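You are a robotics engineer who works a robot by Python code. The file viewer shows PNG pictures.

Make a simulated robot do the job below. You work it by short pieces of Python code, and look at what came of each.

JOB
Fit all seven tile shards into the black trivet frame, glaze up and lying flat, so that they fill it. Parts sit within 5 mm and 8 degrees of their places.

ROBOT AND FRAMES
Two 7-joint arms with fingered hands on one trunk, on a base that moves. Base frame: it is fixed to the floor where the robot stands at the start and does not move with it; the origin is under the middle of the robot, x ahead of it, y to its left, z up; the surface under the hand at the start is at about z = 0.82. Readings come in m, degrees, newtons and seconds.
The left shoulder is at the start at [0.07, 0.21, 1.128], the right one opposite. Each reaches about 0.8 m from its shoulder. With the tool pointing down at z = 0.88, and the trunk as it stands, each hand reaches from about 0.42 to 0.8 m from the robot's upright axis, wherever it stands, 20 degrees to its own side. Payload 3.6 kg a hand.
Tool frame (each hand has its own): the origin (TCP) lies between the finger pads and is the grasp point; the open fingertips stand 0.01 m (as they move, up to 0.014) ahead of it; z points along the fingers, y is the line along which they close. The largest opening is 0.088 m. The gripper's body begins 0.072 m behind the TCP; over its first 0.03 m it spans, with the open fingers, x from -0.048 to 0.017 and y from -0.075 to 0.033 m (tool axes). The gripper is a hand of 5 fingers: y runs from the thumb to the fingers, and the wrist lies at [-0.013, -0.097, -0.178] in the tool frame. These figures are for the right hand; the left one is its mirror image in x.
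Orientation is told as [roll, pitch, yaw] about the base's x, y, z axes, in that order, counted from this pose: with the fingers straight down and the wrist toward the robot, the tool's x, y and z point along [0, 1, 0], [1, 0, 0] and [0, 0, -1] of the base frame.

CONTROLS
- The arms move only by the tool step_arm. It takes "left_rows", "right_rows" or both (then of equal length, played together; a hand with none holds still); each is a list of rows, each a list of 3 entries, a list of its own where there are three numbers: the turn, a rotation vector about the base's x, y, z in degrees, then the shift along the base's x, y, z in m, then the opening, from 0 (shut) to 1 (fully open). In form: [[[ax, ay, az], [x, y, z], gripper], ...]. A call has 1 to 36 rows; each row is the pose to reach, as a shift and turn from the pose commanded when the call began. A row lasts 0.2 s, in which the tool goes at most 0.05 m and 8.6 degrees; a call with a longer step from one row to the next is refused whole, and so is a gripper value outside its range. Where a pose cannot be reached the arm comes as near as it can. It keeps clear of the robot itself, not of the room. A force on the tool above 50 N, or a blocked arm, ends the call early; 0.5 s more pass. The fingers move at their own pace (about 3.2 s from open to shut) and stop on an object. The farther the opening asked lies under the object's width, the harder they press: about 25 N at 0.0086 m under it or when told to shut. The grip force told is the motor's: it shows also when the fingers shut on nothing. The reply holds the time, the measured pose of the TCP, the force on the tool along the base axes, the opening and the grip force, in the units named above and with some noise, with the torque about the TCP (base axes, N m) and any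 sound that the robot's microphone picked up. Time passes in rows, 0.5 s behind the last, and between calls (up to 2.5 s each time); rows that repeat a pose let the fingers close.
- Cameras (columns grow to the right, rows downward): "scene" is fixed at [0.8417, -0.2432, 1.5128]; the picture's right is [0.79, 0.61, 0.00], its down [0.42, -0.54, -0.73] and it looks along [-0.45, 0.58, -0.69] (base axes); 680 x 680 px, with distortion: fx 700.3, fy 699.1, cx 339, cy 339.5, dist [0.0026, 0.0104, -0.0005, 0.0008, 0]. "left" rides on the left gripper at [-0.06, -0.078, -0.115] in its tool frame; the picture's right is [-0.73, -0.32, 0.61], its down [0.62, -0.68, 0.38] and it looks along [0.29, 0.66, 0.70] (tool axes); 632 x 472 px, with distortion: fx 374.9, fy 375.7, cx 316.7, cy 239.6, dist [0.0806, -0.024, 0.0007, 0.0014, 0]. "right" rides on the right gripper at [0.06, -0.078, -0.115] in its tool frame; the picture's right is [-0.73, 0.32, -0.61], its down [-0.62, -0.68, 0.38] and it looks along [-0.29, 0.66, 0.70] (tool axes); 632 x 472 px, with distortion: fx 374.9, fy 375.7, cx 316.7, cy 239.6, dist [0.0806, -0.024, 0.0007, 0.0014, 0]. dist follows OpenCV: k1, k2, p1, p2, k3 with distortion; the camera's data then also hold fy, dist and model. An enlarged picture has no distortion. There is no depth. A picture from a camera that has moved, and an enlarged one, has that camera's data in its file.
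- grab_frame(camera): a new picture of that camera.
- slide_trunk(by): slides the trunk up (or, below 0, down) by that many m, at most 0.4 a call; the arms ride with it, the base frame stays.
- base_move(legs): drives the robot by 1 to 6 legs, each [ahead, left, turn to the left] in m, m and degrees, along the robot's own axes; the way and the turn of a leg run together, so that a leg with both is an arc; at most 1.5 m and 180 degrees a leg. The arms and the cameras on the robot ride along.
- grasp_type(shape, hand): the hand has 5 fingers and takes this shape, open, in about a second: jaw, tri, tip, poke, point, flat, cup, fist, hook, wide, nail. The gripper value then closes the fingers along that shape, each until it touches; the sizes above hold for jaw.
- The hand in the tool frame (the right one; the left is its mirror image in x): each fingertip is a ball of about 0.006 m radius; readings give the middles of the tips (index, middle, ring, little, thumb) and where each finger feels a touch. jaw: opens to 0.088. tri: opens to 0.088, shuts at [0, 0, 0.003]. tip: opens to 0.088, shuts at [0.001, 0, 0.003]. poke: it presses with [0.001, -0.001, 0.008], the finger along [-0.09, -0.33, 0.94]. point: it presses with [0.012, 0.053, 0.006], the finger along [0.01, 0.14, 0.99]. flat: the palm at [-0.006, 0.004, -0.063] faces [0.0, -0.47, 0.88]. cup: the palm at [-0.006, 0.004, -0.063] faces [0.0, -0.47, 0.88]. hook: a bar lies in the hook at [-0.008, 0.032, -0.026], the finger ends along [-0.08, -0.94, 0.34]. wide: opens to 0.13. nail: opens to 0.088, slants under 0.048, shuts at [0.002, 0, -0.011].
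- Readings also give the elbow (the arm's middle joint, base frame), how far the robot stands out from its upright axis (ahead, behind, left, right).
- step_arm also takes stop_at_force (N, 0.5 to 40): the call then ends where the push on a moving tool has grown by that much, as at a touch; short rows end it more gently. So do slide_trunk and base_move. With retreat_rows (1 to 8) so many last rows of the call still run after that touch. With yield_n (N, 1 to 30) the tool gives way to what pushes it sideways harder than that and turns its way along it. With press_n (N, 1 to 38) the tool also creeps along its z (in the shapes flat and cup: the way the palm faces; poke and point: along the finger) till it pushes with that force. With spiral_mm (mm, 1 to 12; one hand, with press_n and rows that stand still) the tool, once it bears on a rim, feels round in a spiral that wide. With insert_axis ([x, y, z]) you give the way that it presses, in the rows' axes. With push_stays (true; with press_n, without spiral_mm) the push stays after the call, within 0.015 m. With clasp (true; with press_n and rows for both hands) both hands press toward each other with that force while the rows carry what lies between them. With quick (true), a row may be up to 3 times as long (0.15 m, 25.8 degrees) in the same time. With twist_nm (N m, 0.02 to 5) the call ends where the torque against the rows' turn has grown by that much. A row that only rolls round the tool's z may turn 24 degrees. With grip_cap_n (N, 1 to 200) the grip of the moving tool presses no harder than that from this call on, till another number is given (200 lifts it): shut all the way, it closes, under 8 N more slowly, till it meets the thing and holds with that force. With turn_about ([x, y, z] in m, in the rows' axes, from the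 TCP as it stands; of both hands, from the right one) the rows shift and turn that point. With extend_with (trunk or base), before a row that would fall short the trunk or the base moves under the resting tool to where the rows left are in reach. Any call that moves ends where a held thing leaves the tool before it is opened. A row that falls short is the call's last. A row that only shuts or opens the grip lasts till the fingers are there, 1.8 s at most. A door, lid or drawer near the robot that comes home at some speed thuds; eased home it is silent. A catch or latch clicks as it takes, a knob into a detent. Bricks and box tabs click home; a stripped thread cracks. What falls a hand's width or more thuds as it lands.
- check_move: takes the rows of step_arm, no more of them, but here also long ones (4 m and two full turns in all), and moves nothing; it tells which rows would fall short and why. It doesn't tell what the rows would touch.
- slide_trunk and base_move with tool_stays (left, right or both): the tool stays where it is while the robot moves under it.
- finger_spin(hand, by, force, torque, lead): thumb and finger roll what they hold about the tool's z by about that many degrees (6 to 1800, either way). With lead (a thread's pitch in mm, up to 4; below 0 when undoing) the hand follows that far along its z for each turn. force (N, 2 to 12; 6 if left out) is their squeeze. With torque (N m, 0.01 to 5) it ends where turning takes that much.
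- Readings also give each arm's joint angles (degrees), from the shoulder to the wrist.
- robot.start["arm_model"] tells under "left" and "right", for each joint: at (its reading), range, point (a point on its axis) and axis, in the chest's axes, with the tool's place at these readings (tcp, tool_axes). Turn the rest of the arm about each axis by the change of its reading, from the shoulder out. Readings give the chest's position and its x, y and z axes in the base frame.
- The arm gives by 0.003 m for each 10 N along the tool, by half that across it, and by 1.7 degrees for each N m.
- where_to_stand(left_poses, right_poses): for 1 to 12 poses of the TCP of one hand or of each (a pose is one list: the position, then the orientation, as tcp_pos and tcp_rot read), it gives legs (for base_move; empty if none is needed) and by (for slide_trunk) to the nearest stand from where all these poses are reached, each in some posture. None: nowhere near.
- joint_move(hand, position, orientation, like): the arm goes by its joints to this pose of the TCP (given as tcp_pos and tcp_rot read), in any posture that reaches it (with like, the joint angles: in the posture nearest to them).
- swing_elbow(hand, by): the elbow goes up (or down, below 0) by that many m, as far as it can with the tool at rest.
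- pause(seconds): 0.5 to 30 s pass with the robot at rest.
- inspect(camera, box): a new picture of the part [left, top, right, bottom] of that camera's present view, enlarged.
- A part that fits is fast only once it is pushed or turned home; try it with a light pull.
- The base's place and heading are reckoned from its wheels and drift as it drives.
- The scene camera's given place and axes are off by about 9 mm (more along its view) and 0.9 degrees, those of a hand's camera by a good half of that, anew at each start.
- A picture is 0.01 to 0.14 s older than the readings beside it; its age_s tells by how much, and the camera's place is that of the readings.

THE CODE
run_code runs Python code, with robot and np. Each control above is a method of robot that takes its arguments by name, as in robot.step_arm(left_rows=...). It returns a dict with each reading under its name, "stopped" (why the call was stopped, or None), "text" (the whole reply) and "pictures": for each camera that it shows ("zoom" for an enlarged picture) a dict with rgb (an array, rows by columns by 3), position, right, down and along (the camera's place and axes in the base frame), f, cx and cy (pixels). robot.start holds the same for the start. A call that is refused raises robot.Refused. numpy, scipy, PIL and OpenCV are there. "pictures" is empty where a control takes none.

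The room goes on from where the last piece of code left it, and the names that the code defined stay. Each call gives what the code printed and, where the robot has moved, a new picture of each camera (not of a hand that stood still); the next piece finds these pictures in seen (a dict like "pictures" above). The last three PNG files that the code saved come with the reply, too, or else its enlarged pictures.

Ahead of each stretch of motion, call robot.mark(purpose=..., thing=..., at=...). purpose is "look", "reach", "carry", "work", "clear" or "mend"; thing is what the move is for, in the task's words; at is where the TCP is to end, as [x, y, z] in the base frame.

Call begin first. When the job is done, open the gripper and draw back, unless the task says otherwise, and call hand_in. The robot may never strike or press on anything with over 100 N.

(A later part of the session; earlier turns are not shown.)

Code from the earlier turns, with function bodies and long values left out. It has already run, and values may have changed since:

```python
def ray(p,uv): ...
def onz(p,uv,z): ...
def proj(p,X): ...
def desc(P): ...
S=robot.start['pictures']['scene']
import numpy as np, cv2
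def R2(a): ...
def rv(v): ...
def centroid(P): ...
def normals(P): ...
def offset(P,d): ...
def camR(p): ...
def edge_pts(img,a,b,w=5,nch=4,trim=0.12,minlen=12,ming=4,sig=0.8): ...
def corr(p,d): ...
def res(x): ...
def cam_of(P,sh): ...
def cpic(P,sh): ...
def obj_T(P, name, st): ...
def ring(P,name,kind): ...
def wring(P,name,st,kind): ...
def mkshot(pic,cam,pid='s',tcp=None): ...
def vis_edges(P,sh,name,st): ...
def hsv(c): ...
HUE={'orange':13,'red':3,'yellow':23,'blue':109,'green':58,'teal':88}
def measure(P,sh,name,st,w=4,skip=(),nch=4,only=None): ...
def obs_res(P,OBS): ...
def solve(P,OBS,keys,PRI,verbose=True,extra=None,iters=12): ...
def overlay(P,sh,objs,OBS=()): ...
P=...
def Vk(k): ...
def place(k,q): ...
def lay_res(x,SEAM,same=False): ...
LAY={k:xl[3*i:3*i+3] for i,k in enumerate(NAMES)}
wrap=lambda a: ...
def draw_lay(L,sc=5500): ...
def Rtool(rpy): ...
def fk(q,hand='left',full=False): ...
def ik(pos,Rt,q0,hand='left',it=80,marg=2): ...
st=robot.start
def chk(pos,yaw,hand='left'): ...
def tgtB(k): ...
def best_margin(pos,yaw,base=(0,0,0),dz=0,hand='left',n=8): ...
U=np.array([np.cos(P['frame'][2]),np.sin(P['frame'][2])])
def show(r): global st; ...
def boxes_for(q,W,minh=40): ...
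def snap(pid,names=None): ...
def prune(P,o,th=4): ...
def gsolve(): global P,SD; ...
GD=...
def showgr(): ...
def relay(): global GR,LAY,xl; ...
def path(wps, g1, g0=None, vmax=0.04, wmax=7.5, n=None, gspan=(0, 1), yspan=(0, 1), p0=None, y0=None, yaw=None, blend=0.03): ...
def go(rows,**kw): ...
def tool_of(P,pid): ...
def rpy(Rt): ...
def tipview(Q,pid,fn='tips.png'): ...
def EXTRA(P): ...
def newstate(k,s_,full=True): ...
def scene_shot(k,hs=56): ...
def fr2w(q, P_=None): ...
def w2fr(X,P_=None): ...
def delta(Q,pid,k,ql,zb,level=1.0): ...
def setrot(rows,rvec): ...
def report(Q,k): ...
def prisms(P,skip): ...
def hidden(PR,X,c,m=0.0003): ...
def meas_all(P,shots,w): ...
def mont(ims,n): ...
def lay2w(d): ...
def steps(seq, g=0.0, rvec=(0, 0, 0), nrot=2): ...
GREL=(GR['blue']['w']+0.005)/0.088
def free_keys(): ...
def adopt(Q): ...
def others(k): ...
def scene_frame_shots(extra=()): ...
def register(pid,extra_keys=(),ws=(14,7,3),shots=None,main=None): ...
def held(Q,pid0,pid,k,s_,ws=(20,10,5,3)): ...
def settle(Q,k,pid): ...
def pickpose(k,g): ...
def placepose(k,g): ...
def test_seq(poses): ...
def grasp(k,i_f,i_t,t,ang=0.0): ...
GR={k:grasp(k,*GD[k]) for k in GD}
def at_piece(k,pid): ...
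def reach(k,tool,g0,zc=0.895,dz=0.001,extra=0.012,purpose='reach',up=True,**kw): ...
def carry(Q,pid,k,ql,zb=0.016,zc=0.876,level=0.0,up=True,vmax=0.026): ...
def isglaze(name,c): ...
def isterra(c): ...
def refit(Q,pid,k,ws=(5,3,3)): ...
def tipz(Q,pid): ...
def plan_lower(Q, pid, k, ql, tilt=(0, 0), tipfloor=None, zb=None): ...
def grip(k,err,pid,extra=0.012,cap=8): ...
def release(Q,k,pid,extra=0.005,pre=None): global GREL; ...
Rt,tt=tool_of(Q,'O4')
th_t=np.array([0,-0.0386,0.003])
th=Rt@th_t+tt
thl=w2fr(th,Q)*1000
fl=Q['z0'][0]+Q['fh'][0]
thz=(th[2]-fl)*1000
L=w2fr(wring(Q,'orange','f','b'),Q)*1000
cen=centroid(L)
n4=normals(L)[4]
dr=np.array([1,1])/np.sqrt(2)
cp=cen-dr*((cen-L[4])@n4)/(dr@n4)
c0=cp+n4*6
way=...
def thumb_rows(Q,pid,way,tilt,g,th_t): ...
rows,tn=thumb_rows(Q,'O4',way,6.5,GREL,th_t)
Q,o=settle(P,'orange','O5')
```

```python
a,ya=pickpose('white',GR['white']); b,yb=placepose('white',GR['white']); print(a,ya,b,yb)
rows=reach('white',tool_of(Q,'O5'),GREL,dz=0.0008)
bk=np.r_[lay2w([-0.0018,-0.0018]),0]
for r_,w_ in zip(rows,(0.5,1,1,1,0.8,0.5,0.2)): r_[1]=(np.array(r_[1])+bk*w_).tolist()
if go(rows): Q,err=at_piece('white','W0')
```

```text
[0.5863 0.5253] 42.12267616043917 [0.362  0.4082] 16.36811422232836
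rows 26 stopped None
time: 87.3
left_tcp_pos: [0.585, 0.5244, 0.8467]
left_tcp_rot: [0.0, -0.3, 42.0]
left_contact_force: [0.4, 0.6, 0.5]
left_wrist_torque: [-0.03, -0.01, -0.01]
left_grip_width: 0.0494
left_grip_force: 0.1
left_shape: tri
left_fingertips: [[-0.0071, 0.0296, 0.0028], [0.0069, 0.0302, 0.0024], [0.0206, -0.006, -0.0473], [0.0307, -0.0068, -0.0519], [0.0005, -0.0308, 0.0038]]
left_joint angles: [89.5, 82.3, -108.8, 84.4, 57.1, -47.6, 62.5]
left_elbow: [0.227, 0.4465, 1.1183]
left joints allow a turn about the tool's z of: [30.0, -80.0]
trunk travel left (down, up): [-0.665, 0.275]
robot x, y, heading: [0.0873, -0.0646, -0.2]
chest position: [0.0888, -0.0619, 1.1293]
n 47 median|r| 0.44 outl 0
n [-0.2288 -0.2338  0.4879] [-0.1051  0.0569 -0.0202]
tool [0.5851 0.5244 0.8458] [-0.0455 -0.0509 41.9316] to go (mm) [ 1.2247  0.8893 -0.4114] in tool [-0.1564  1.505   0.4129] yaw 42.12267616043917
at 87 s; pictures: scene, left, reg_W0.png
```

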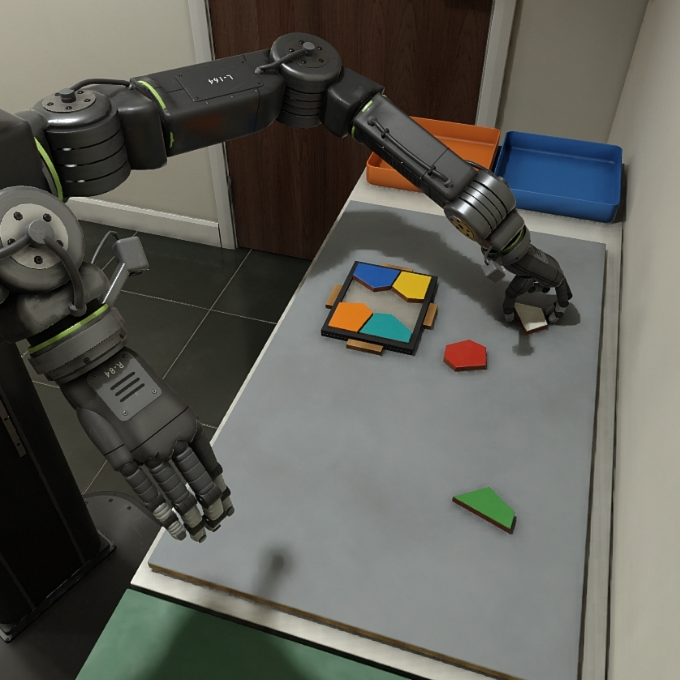

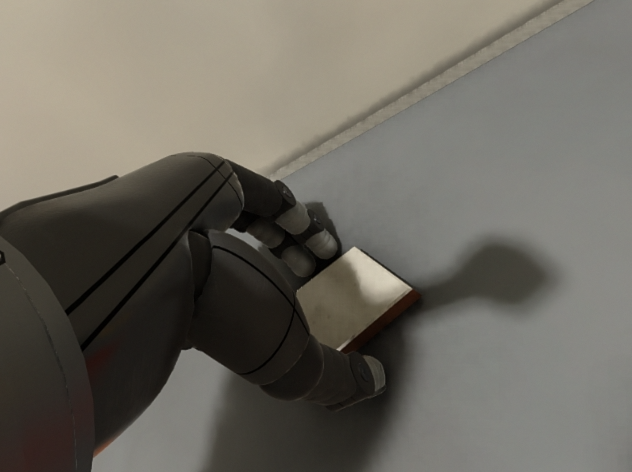

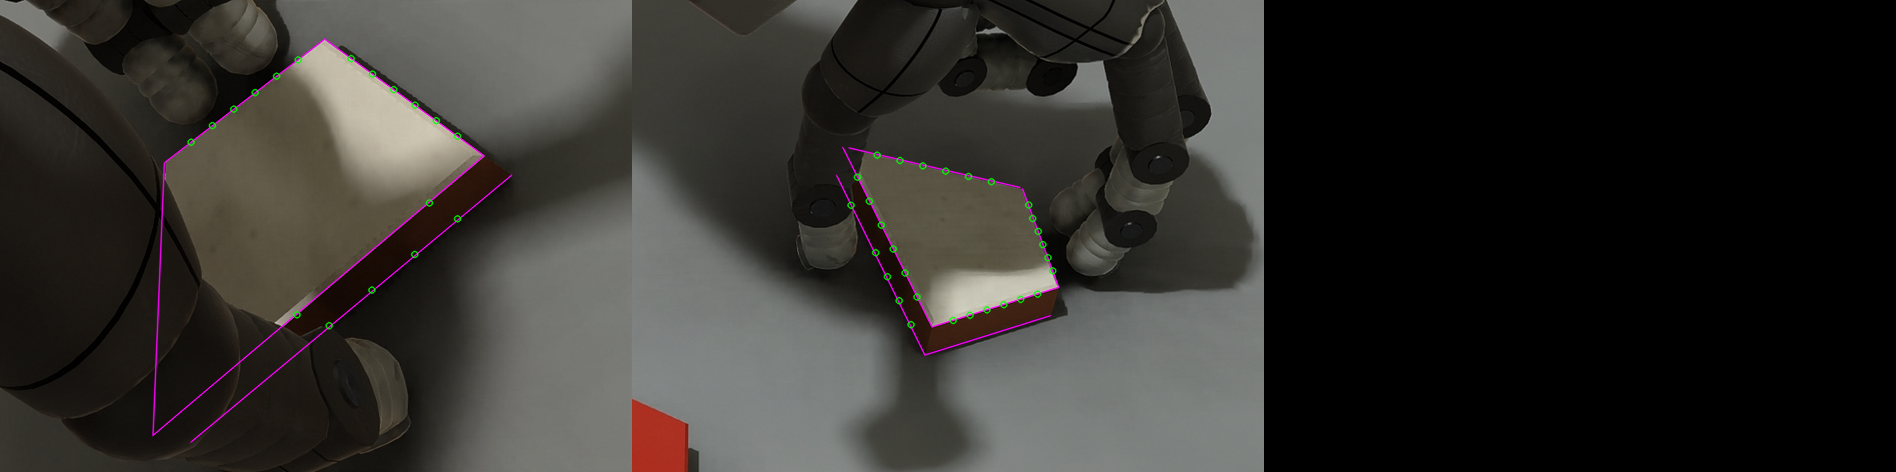

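```python
def isglaze(name,c):
    h,s,v=hsv(c)
    if name=='white': return s<115 and v>45
    return abs((h-HUE[name]+90)%180-90)<13 and s>60 and v>18
Qg,ok=grip('white',err*[0.8,0.8,1],'W1')
if ok and carry(Qg,'W1','white',LAY['white']+[-0.0005,0,0],zb=0.014,zc=0.88):
    Q,o=held(Qg,'W1','W2','white','h',ws=(20,10,6,5,3)); tipz(Q,'W2')
```

```text
rows 3 stopped None
time: 89.4
left_tcp_pos: [0.5864, 0.5251, 0.8467]
left_tcp_rot: [0.0, -0.3, 42.0]
left_contact_force: [-0.2, -0.5, 0.5]
left_mean force: [0.08, -0.2, -0.18]
left_wrist_torque: [0.03, 0.03, -0.04]
left_grip_width: 0.0318
left_grip_force: 7.7
left_shape: tri
left_fingertips: [[-0.0067, 0.0211, 0.0035], [0.0084, 0.0208, 0.0028], [0.0213, -0.0059, -0.0538], [0.0296, -0.0061, -0.0581], [-0.0008, -0.023, 0.0025]]
left_touch: [[-0.0071, 0.0162, 0.0028], [0.0079, 0.017, 0.003], -, -, [-0.0004, -0.0193, 0.0022]]
left_joint angles: [89.5, 82.1, -108.7, 84.0, 57.3, -47.5, 62.2]
left_elbow: [0.2276, 0.444, 1.1203]
left joints allow a turn about the tool's z of: [30.0, -80.0]
trunk travel left (down, up): [-0.665, 0.275]
robot x, y, heading: [0.0873, -0.0646, -0.2]
chest position: [0.0888, -0.0619, 1.1293]
n 42 median|r| 0.28 outl 2
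n [-0.1535 -0.2612 -0.102 ] [-0.1127  0.0245  0.0688]
shard moved [-0.7889 -0.0734  0.9622 -0.0757  0.1334  0.0246] centre in hand [-0.1589 -2.4059 11.5301]
ok True
turn [ -0.0114   0.0622 -26.7166] to [0.363  0.4087 0.8654]
rows 16 stopped None
time: 93.0
left_tcp_pos: [0.3636, 0.4087, 0.8649]
left_tcp_rot: [0.3, -0.2, 15.3]
left_contact_force: [-0.2, 0.6, -0.8]
left_wrist_torque: [-0.01, 0.02, -0.02]
left_grip_width: 0.0313
left_grip_force: 8.3
left_shape: tri
left_fingertips: [[-0.0067, 0.0211, 0.0035], [0.0078, 0.0225, 0.0038], [0.0209, -0.004, -0.0545], [0.031, -0.0055, -0.0585], [-0.0008, -0.023, 0.0025]]
left_touch: [[-0.007, 0.017, 0.0031], [0.0072, 0.0177, 0.0043], -, -, [-0.0006, -0.0187, 0.0031]]
left_joint angles: [89.6, 129.7, -109.4, 135.2, 55.6, -42.7, 33.3]
left_elbow: [-0.0164, 0.4024, 1.1196]
left joints allow a turn about the tool's z of: [110.0, -50.0]
trunk travel left (down, up): [-0.665, 0.275]
robot x, y, heading: [0.0873, -0.0646, -0.2]
chest position: [0.0874, -0.0619, 1.1298]
n 427 median|r| 0.36 outl 5
n [-0.0442 -0.5691  0.1728] [ 0.049  -0.0684 -0.0442]
tool [0.363  0.409  0.8651] [ 0.1868 -0.2783 15.1981]
in hand before [-3.5242 -0.6274 11.5385] now [-3.8406 -0.9273 11.3359] turned [ 0.3982 -1.4398  1.6842]
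frame moved [ 0.0224 -0.0047 -0.025 ]
white off (layout mm) [-0.48 -0.04] deg -1.73 underside over floor [13.2 13.5 14.2 14.4]
   wall 1 [0.39, 2.33]
   to orange [1.23, 2.42]
   to blue [0.27, 1.71]
tips (layout) [[17.5, -0.4], [14.7, -14.7], [60.8, -10.5]] ball undersides over floor [15.8 15.6 16.6]
at 93 s; pictures: scene, left, reg_W1.png, reg_W2.png
```

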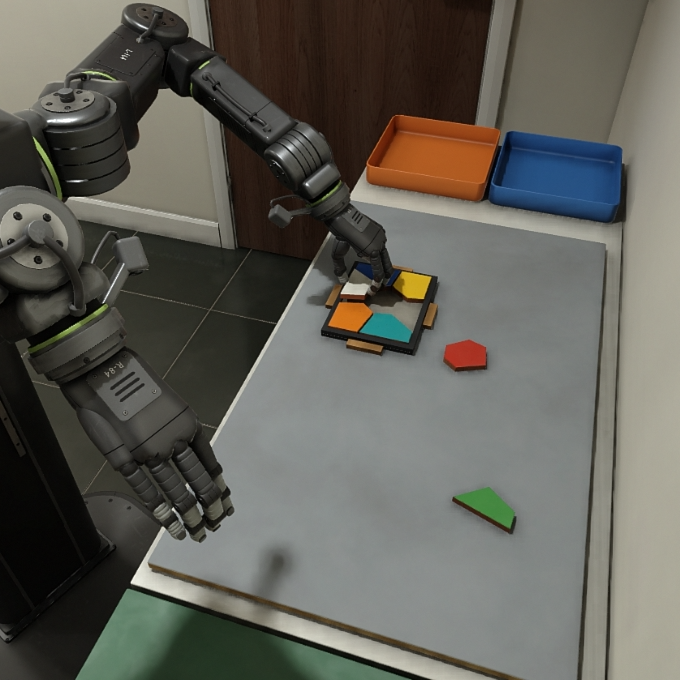

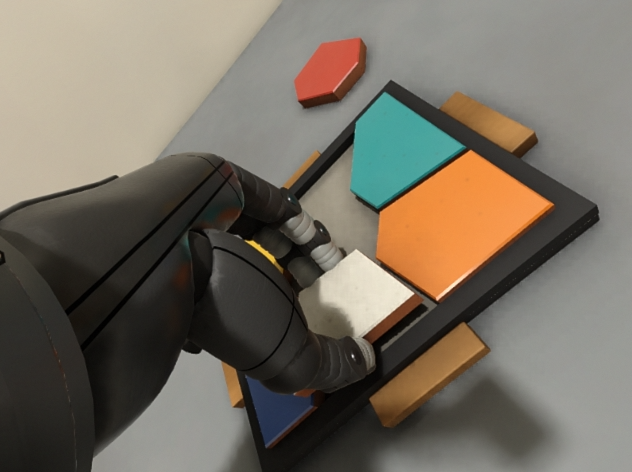

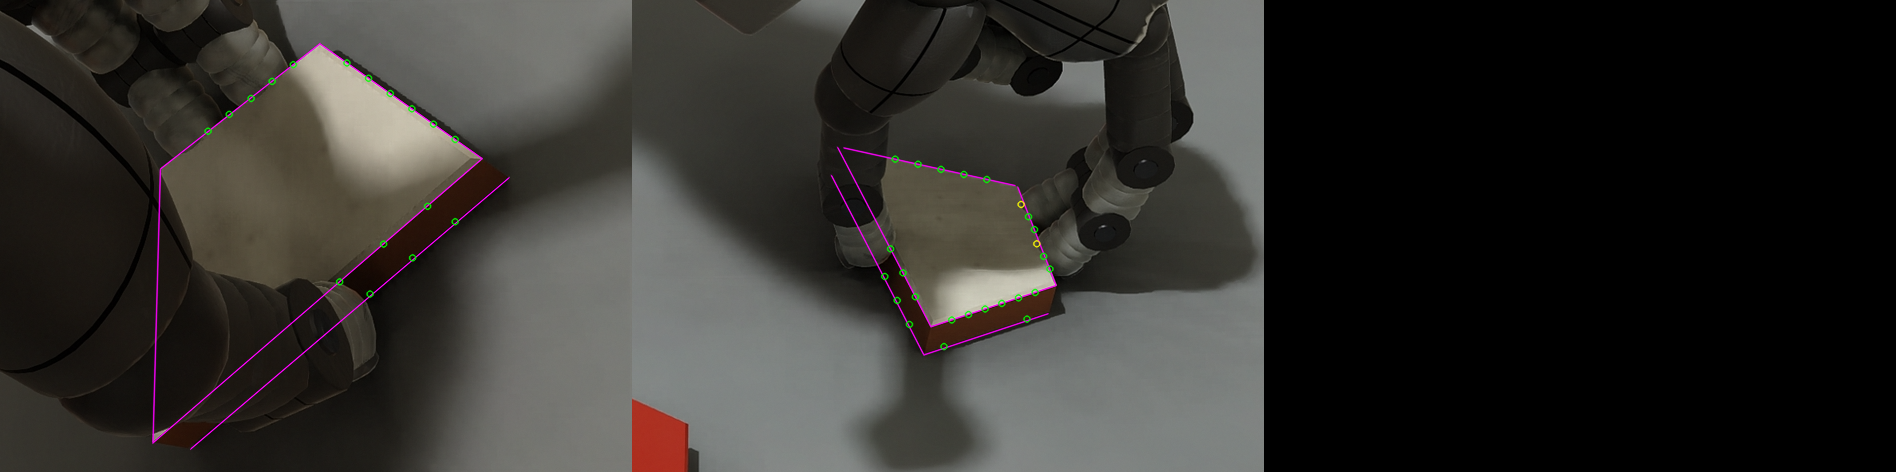

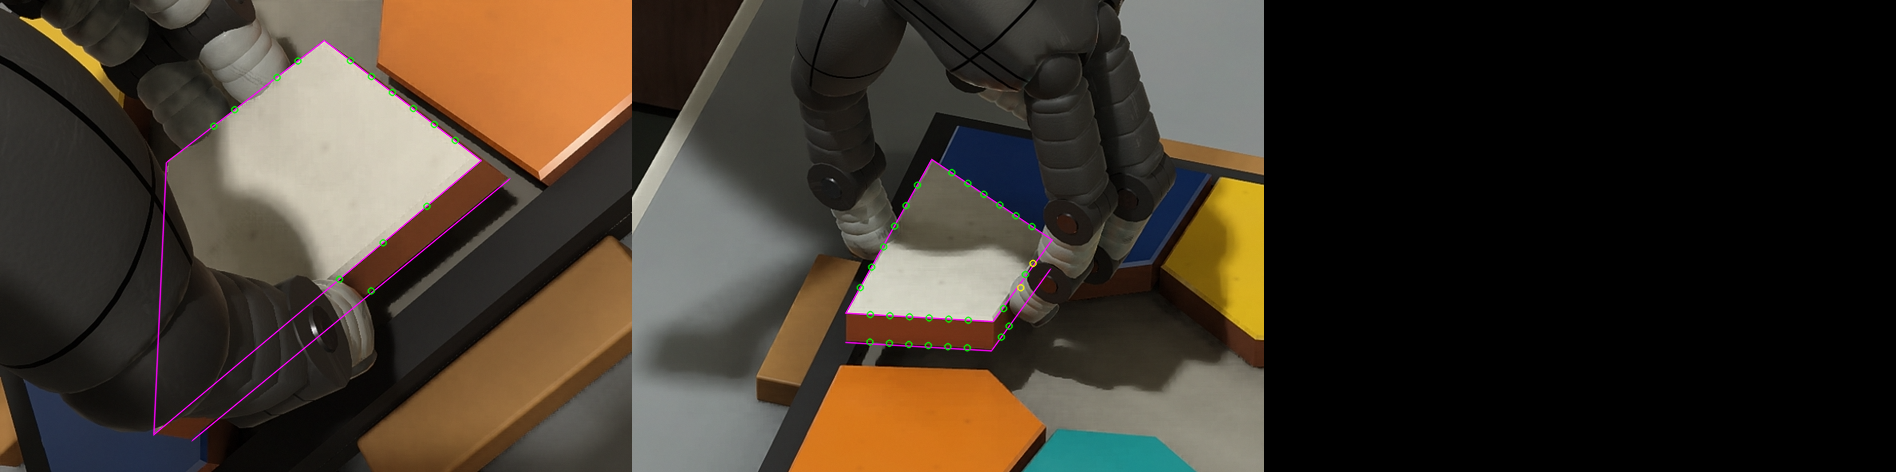

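```python
Qh=Q
rvec,dl,dz=plan_lower(Qh,'W2','white',LAY['white']+[-0.0003,0.0002,0],tilt=(0.7,0),tipfloor=(0,0,6.7))
go(steps([(*(dl*a+[e,0]),dz*b) for a,b,e in [(0.5,0.06,0),(1,0.17,0),(1,0.32,0),(1,0.52,0),(1,0.72,0),(1,0.9,0.1),(1,1,0.4),(1,1,0.8)]],rvec=rvec,nrot=2),stop_at_force=3)
Q,o=held(Qh,'W2','W3','white','i',ws=(12,6,4,3)); tipz(Q,'W3')
```

```text
underside then [3.9698 4.4321 4.3841 3.9696] tips [6.3396 6.3884 6.7   ]
turn [ 1.2517 -0.3927  1.7323] shift layout [0.37   0.4166] dz -9.629381368479905
rows 8 stopped None
time: 95.0
left_tcp_pos: [0.364, 0.4065, 0.8574]
left_tcp_rot: [1.0, -0.9, 16.9]
left_contact_force: [0.4, 0.2, 0.5]
left_wrist_torque: [-0.01, 0.06, -0.01]
left_grip_width: 0.0311
left_grip_force: 7.9
left_shape: tri
left_fingertips: [[-0.0067, 0.0211, 0.0035], [0.0063, 0.0211, 0.0028], [0.0209, -0.004, -0.0545], [0.031, -0.0055, -0.0585], [-0.0004, -0.0246, 0.0031]]
left_touch: [[-0.0071, 0.0163, 0.0032], [0.0072, 0.0173, 0.0035], -, -, [-0.0008, -0.0198, 0.0048]]
left_joint angles: [91.2, 129.7, -112.7, 135.8, 49.6, -43.1, 37.7]
left_elbow: [-0.019, 0.3992, 1.1145]
left joints allow a turn about the tool's z of: [20.0, -40.0]
trunk travel left (down, up): [-0.665, 0.275]
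robot x, y, heading: [0.0873, -0.0646, -0.2]
chest position: [0.0876, -0.0621, 1.1298]
n 407 median|r| 0.38 outl 10
n [ 1.1448  1.0073 -0.5271] [ 0.0887 -0.1543 -0.0228]
tool [0.363  0.4081 0.8563] [ 1.0138 -0.9925 16.7789]
in hand before [-3.8406 -0.9273 11.3359] now [-4.1799 -0.8957 11.459 ] turned [-0.1532  0.5469 -1.9587]
frame moved [ 0.0273 -0.0153 -0.0111]
white off (layout mm) [-0.19  0.97] deg 1.81 underside over floor [4.8 5.3 5.1 4.5]
   wall 1 [1.91, -0.15]
   to orange [0.96, 0.01]
   to blue [3.35, 2.01]
tips (layout) [[17.6, -0.2], [16.7, -13.1], [62.7, -9.6]] ball undersides over floor [7.2 8.1 6.9]
at 95 s; pictures: scene, left, reg_W3.png
```

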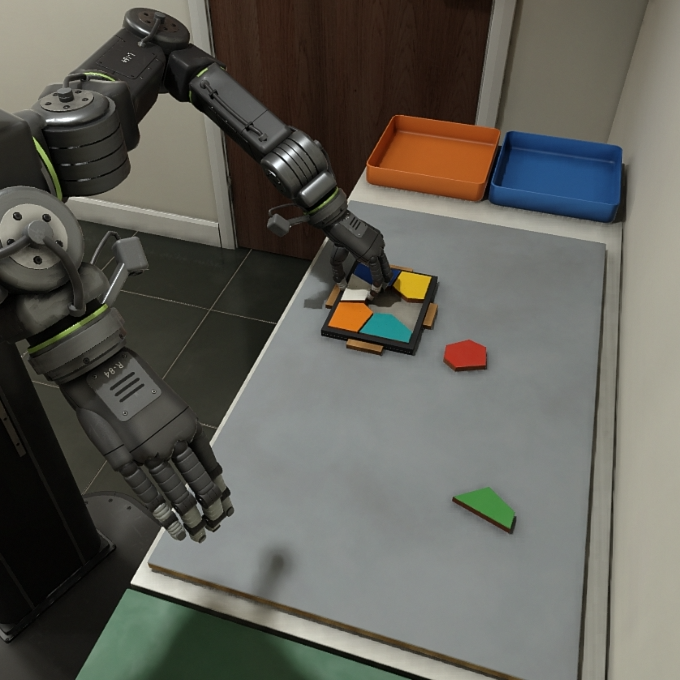

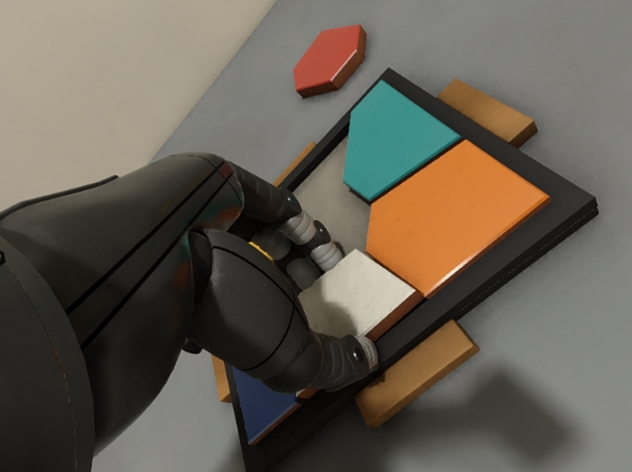

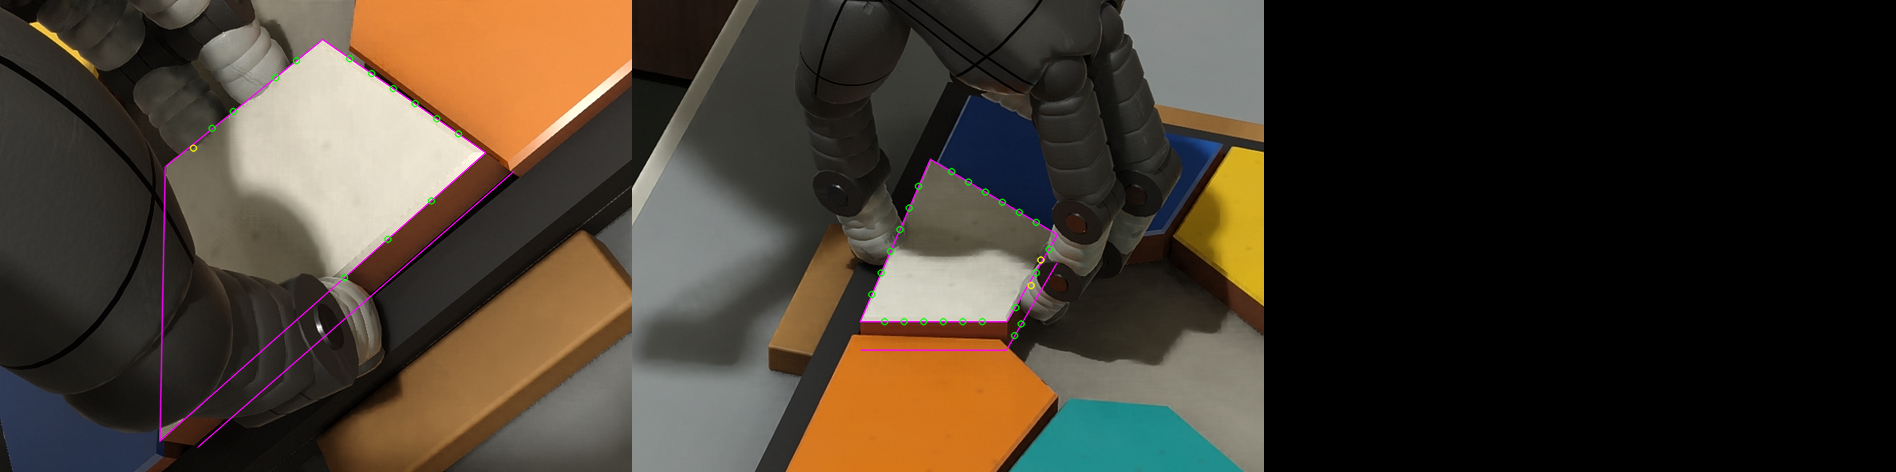

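```python
Qh=Q
go(steps([(0.3,-0.4,0),(0.7,-0.8,0),(0.9,-0.9,0)],rvec=(0,0,-1.5)),stop_at_force=3)
Q,o=held(Qh,'W3','W4','white','j',ws=(12,6,4,3)); tipz(Q,'W4')
```

```text
rows 3 stopped None
time: 95.8
left_tcp_pos: [0.3622, 0.4083, 0.8566]
left_tcp_rot: [1.0, -0.9, 15.7]
left_contact_force: [0.1, 0.5, -0.9]
left_wrist_torque: [0.0, 0.06, -0.01]
left_grip_width: 0.0312
left_grip_force: 7.8
left_shape: tri
left_fingertips: [[-0.0067, 0.0211, 0.0035], [0.0063, 0.0211, 0.0028], [0.0209, -0.004, -0.0545], [0.031, -0.0055, -0.0585], [-0.0004, -0.0246, 0.0031]]
left_touch: [[-0.0068, 0.0175, 0.0032], [0.0073, 0.0169, 0.0033], -, -, [0.0004, -0.0193, 0.0029]]
left_joint angles: [90.3, 129.8, -112.1, 135.5, 51.0, -42.0, 35.9]
left_elbow: [-0.0167, 0.4014, 1.1177]
left joints allow a turn about the tool's z of: [20.0, -50.0]
trunk travel left (down, up): [-0.665, 0.275]
robot x, y, heading: [0.0873, -0.0646, -0.2]
chest position: [0.0875, -0.0619, 1.1298]
n 409 median|r| 0.38 outl 6
n [ 0.7603 -0.6835 -0.8349] [ 0.0082 -0.1503 -0.0239]
tool [0.3616 0.4085 0.8564] [ 1.0081 -0.9021 15.7119]
in hand before [-4.1799 -0.8957 11.459 ] now [-3.9576 -0.9193 11.4553] turned [-0.1614  0.0537  0.6434]
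frame moved [ 0.0261 -0.0139 -0.0205]
white off (layout mm) [ 0.92 -0.1 ] deg 0.1 underside over floor [4.9 5.4 5.2 4.6]
   wall 1 [-0.08, -0.22]
   to orange [1.98, 2.06]
   to blue [1.92, 1.87]
tips (layout) [[18.8, -0.6], [17.7, -13.6], [63.8, -10.9]] ball undersides over floor [7.3 8.2 7.1]
at 96 s; pictures: scene, reg_W4.png
```

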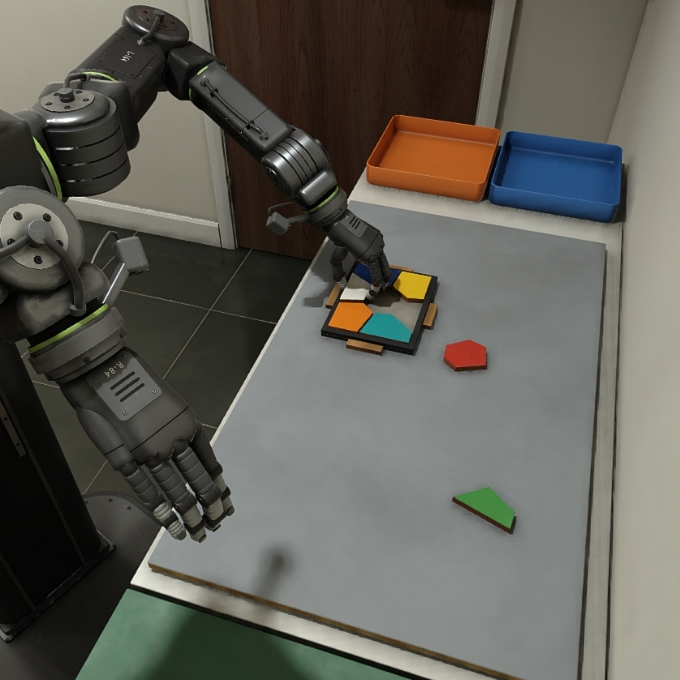

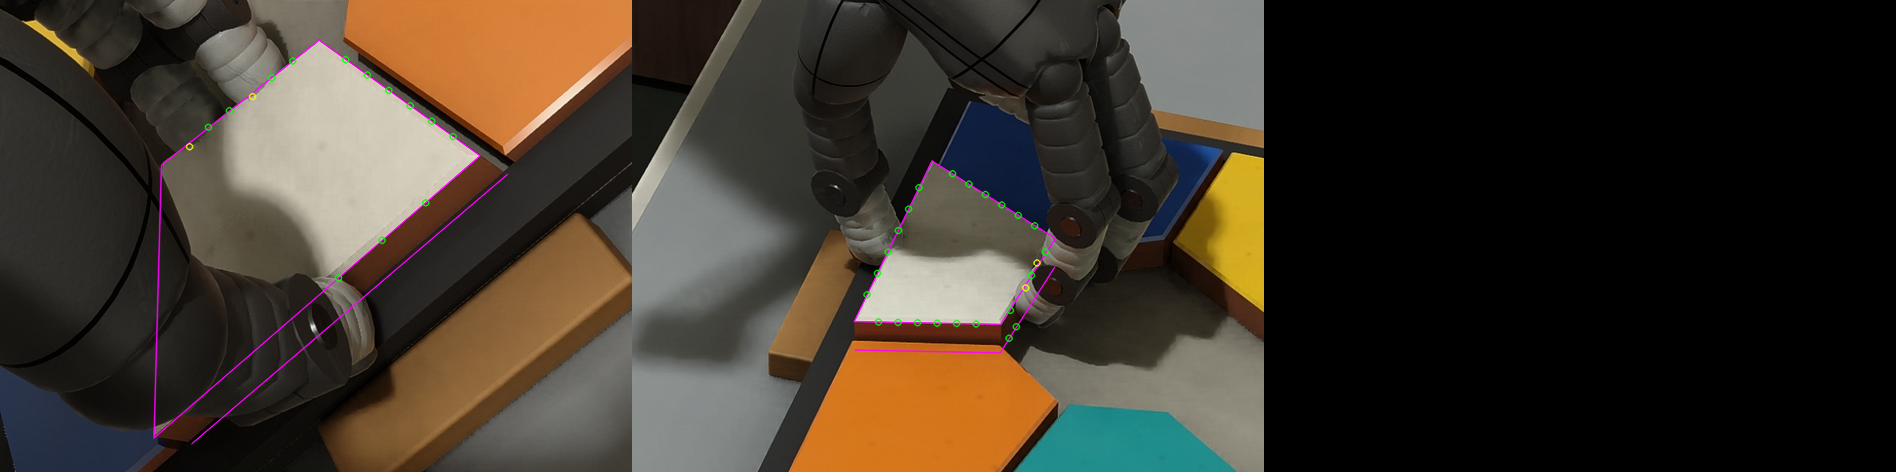

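```python
Q=release(Q,'white','W5',extra=0.004)
for ang in (3,5,7):
    g=grasp('green',3,1,None,ang); a,ya=pickpose('green',g); b,yb=placepose('green',g); print(ang,a,ya,b,yb,{x:np.round(g[x]*1000,1) for x in ('w','s','L','s2','L2','off')})
    print(test_seq([([*st['left_tcp_pos'][:2],0.89],15),([*a,0.89],ya),([*a,0.845],ya),([*a,0.88],ya),([*b,0.88],yb),([*b,0.855],yb)]))
    wr=np.r_[a,0.845]+Rtool([0,0,ya])@[0.013,-0.097,-0.178]; print('wrist u',wr[:2]@U)
```

```text
rows 1 stopped None
time: 97.3
left_tcp_pos: [0.362, 0.4082, 0.8566]
left_tcp_rot: [0.9, -0.9, 15.7]
left_contact_force: [0.6, 0.1, -0.4]
left_mean force: [0.18, -0.04, -0.08]
left_wrist_torque: [-0.03, 0.04, -0.01]
left_grip_width: 0.0396
left_grip_force: 0.0
left_shape: tri
left_fingertips: [[-0.0071, 0.026, 0.0025], [0.006, 0.0267, 0.0047], [0.0218, -0.0058, -0.0482], [0.0302, -0.0071, -0.0529], [-0.0006, -0.0268, 0.0027]]
left_joint angles: [90.3, 129.8, -112.1, 135.5, 51.1, -42.0, 35.9]
left_elbow: [-0.0177, 0.3982, 1.1189]
left joints allow a turn about the tool's z of: [20.0, -50.0]
trunk travel left (down, up): [-0.665, 0.275]
robot x, y, heading: [0.0873, -0.0646, -0.2]
chest position: [0.0875, -0.0619, 1.1298]
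n 417 median|r| 0.44 outl 6
n [ 0.6773 -0.6746 -0.8557] [-0.0353 -0.1538 -0.0519]
blue off (layout mm) [ 0.88 -0.9 ] deg 0.09 underside over floor [0. 0. 0. 0. 0.]
   wall 1 [-0.14, -0.09]
   wall 2 [-0.1, -0.28]
   to white [1.7, 1.83]
   to yellow [2.44, 2.5]
yellow off (layout mm) [-0.38 -0.7 ] deg 0.16 underside over floor [0. 0. 0. 0. 0.]
   wall 2 [0.1, -0.06]
   wall 3 [0.47, 0.32]
   to blue [2.5, 2.44]
teal off (layout mm) [-0.5   0.74] deg -0.03 underside over floor [0. 0. 0. 0. 0.]
   wall 0 [-0.03, -0.0]
   wall 3 [0.21, 0.27]
   to orange [2.43, 2.57]
orange off (layout mm) [0.88 0.78] deg 0.11 underside over floor [0. 0. 0. 0. 0.]
   wall 0 [-0.06, -0.09]
   wall 1 [-0.08, -0.15]
   to teal [2.57, 2.43]
   to white [1.8, 1.77]
white off (layout mm) [ 0.48 -0.01] deg 0.2 underside over floor [0. 0. 0. 0.]
   wall 1 [0.41, 0.16]
   to orange [1.77, 1.79]
   to blue [1.83, 1.7]
white edge points 40 rms 0.64
3 [0.6964 0.2101] -90.3507934026071 [0.4447 0.4165] 17.730054504833674 {'w': np.float64(32.0), 's': np.float64(33.7), 'L': np.float64(70.3), 's2': np.float64(10.8), 'L2': np.float64(40.9), 'off': np.float64(0.1)}
every row is in reach
wrist u 0.7725832481826638
5 [0.6965 0.2099] -92.35079340260708 [0.4448 0.4166] 15.730054504833674 {'w': np.float64(31.8), 's': np.float64(34.4), 'L': np.float64(70.3), 's2': np.float64(11.8), 'L2': np.float64(40.9), 'off': np.float64(0.1)}
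every row is in reach
wrist u 0.7756025389231653
7 [0.6966 0.2098] -94.35079340260708 [0.4449 0.4167] 13.730054504833674 {'w': np.float64(31.7), 's': np.float64(35.1), 'L': np.float64(70.3), 's2': np.float64(12.6), 'L2': np.float64(40.9), 'off': np.float64(0.1)}
every row is in reach
wrist u 0.7785528604600721
at 97 s; pictures: scene, left, reg_W5.png
```

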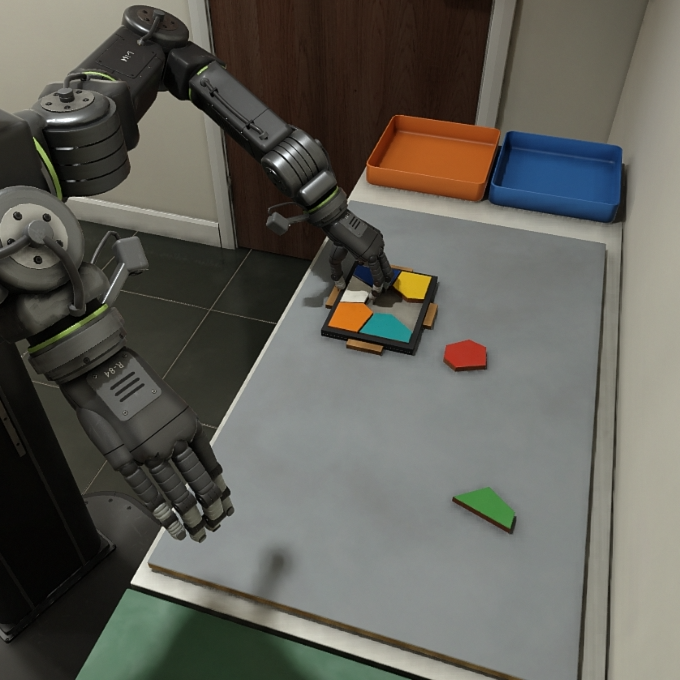

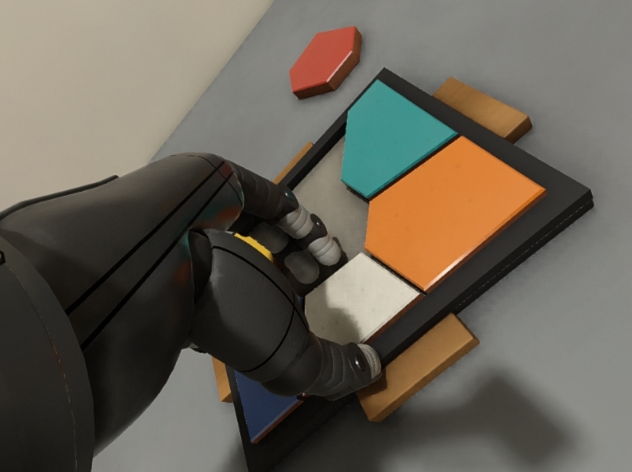

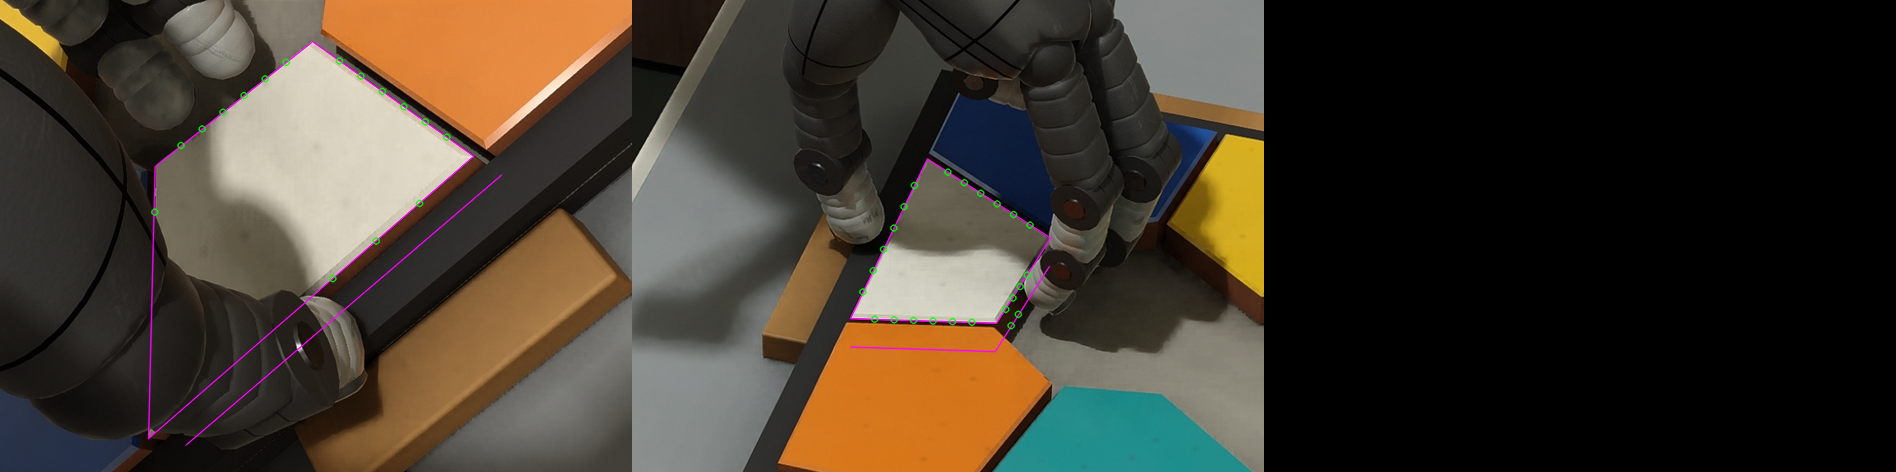

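```python
Sc=cpic(P,mkshot(S,'scene')); U=np.array([np.cos(P['frame'][2]),np.sin(P['frame'][2])])
wall_u=(onz(Sc,[(622,240),(608,670)],0.822)[:,:2]@U).min()
wr0=np.array([0.7171,0.105,0.8462])+Rtool([0,0,-65.8])@[0.013,-0.097,-0.178]
ext=(onz(Sc,[(556,395)],wr0[2])[0,:2]-wr0[:2])@U
print('wall',wall_u,'wrist half width',ext,'room',wall_u-0.777-ext)
GD['green']=(3,1,None,6.0); GR['green']=grasp('green',*GD['green'])
if wall_u-0.777-ext>0.02:
    rows=reach('green',tool_of(Q,'W5'),GREL,dz=0.0008,zc=0.89,yspan=(0.06,0.93))
    if go(rows): Q,err=at_piece('green','G0')
```

```text
wall 0.8586781287406124 wrist half width 0.04404475897508938 room 0.03763336976552304
rows 25 stopped None
time: 103.6
left_tcp_pos: [0.6977, 0.2099, 0.8466]
left_tcp_rot: [0.1, -0.4, -93.7]
left_contact_force: [0.0, -0.4, -0.3]
left_wrist_torque: [-0.02, 0.0, 0.03]
left_grip_width: 0.0429
left_grip_force: 0.0
left_shape: tri
left_fingertips: [[-0.0065, 0.0269, 0.0031], [0.0076, 0.0277, 0.0042], [0.0205, -0.0065, -0.0463], [0.0316, -0.0069, -0.0514], [-0.0001, -0.0279, 0.0023]]
left_joint angles: [83.6, 32.9, -102.9, 35.8, 138.3, -79.5, -99.7]
left_elbow: [0.429, 0.2908, 1.0909]
left joints allow a turn about the tool's z of: [0.0, -60.0]
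trunk travel left (down, up): [-0.665, 0.275]
robot x, y, heading: [0.0873, -0.0646, -0.2]
chest position: [0.0899, -0.0629, 1.1286]
n 41 median|r| 0.55 outl 0
n [1.3768 1.3464 0.579 ] [0.1122 0.0902 0.1164]
tool [0.6979 0.2114 0.8459] [  0.0033  -0.1967 -93.6456] to go (mm) [-1.3767 -1.4983 -0.5072] in tool [-1.2787  1.581   0.5126] yaw -93.35079340260708
at 104 s; pictures: scene, left, reg_G0.png
```

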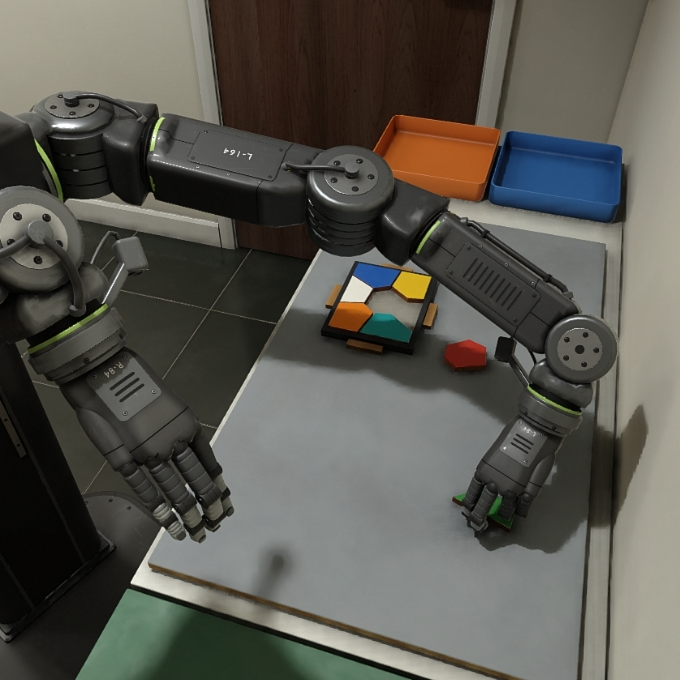

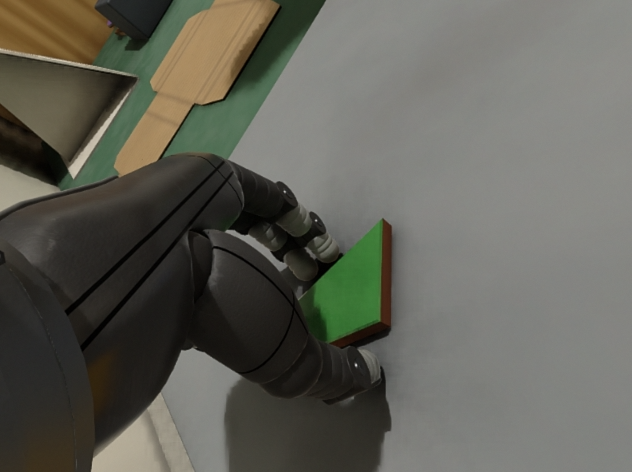

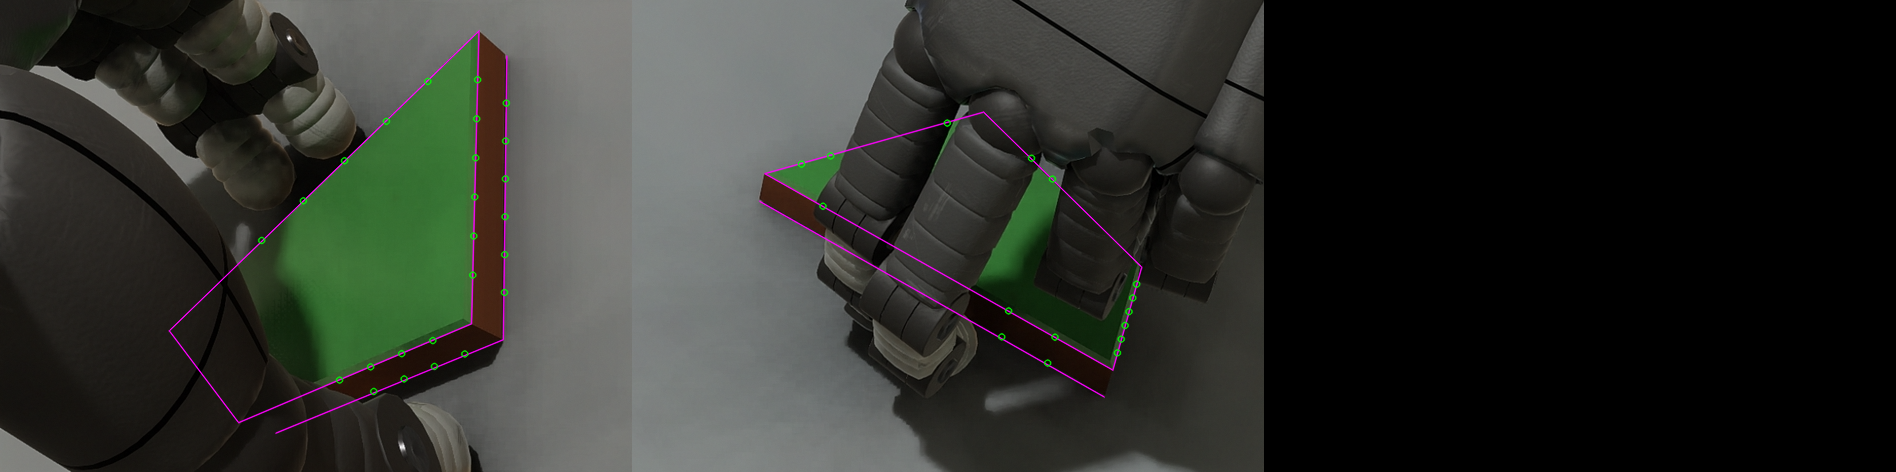

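```python
Qg,ok=grip('green',err,'G1')
if ok and carry(Qg,'G1','green',LAY['green']+[0.0005,0,0],zb=0.014,zc=0.877):
    Q,o=held(Qg,'G1','G2','green','h',ws=(20,10,6,5,3)); tipz(Q,'G2')
```

```text
rows 3 stopped None
time: 105.6
left_tcp_pos: [0.6958, 0.2077, 0.8462]
left_tcp_rot: [0.1, -0.4, -93.7]
left_contact_force: [0.0, -1.2, 0.5]
left_mean force: [-0.18, 0.17, 0.25]
left_wrist_torque: [-0.01, 0.03, -0.03]
left_grip_width: 0.0277
left_grip_force: 8.0
left_shape: tri
left_fingertips: [[-0.0076, 0.02, 0.0028], [0.0081, 0.0175, 0.003], [0.0218, -0.0057, -0.0523], [0.0304, -0.0073, -0.0575], [-0.0006, -0.0192, 0.0015]]
left_touch: [[-0.0083, 0.016, 0.0031], [0.0069, 0.0138, 0.0035], -, -, [-0.001, -0.0164, 0.0013]]
left_joint angles: [83.6, 33.4, -102.9, 37.1, 138.2, -78.9, -99.2]
left_elbow: [0.4288, 0.2902, 1.0925]
left joints allow a turn about the tool's z of: [0.0, -60.0]
trunk travel left (down, up): [-0.665, 0.275]
robot x, y, heading: [0.0873, -0.0646, -0.2]
chest position: [0.0898, -0.0629, 1.1286]
n 29 median|r| 0.14 outl 0
n [ 0.0103  0.6819 -0.3623] [-0.0255 -0.0436  0.0207]
shard moved [-1.4504  0.3614  1.3523  0.0284  0.802   0.1052] centre in hand [-0.8037  1.6761 10.6844]
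ok True
turn [  0.1959  -1.4937 106.718 ] to [0.4444 0.4171 0.8645]
rows 25 stopped None
time: 111.7
left_tcp_pos: [0.4444, 0.4135, 0.8657]
left_tcp_rot: [0.7, -1.0, 12.9]
left_contact_force: [-1.3, -0.4, -0.5]
left_wrist_torque: [0.0, 0.0, 0.04]
left_grip_width: 0.0273
left_grip_force: 8.2
left_shape: tri
left_fingertips: [[-0.0076, 0.02, 0.0028], [0.0081, 0.0175, 0.003], [0.0207, -0.0042, -0.0552], [0.0313, -0.004, -0.0603], [0.001, -0.021, 0.0022]]
left_touch: [[-0.0079, 0.0167, 0.0034], [0.0071, 0.0137, 0.0026], -, -, [0.0002, -0.017, 0.0018]]
left_joint angles: [105.8, 115.5, -118.2, 125.2, 55.3, -49.7, 33.9]
left_elbow: [0.0566, 0.4343, 1.0848]
left joints allow a turn about the tool's z of: [100.0, -40.0]
trunk travel left (down, up): [-0.665, 0.275]
robot x, y, heading: [0.0873, -0.0646, -0.2]
chest position: [0.0875, -0.0613, 1.1288]
n 360 median|r| 0.37 outl 22
n [0.4043 1.0259 0.5894] [-0.0566 -0.0713 -0.1097]
tool [0.4443 0.4156 0.8642] [ 0.6945 -0.8739 12.8321]
in hand before [ 1.8713  2.7544 10.7217] now [ 2.6637  2.8384 11.1452] turned [-0.6103  1.2607  1.1077]
frame moved [-0.0075 -0.0188  0.0362]
green off (layout mm) [0.88 0.61] deg -1.34 underside over floor [12.4 12.7 13.9 14.2]
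   wall 3 [1.02, 2.64]
   to yellow [2.2, 2.78]
   to teal [-0.3, 0.61]
tips (layout) [[-59.3, 23.8], [-59.0, 7.9], [-19.9, 9.6]] ball undersides over floor [15.8 15.7 15.9]
at 112 s; pictures: scene, left, reg_G1.png, reg_G2.png
```

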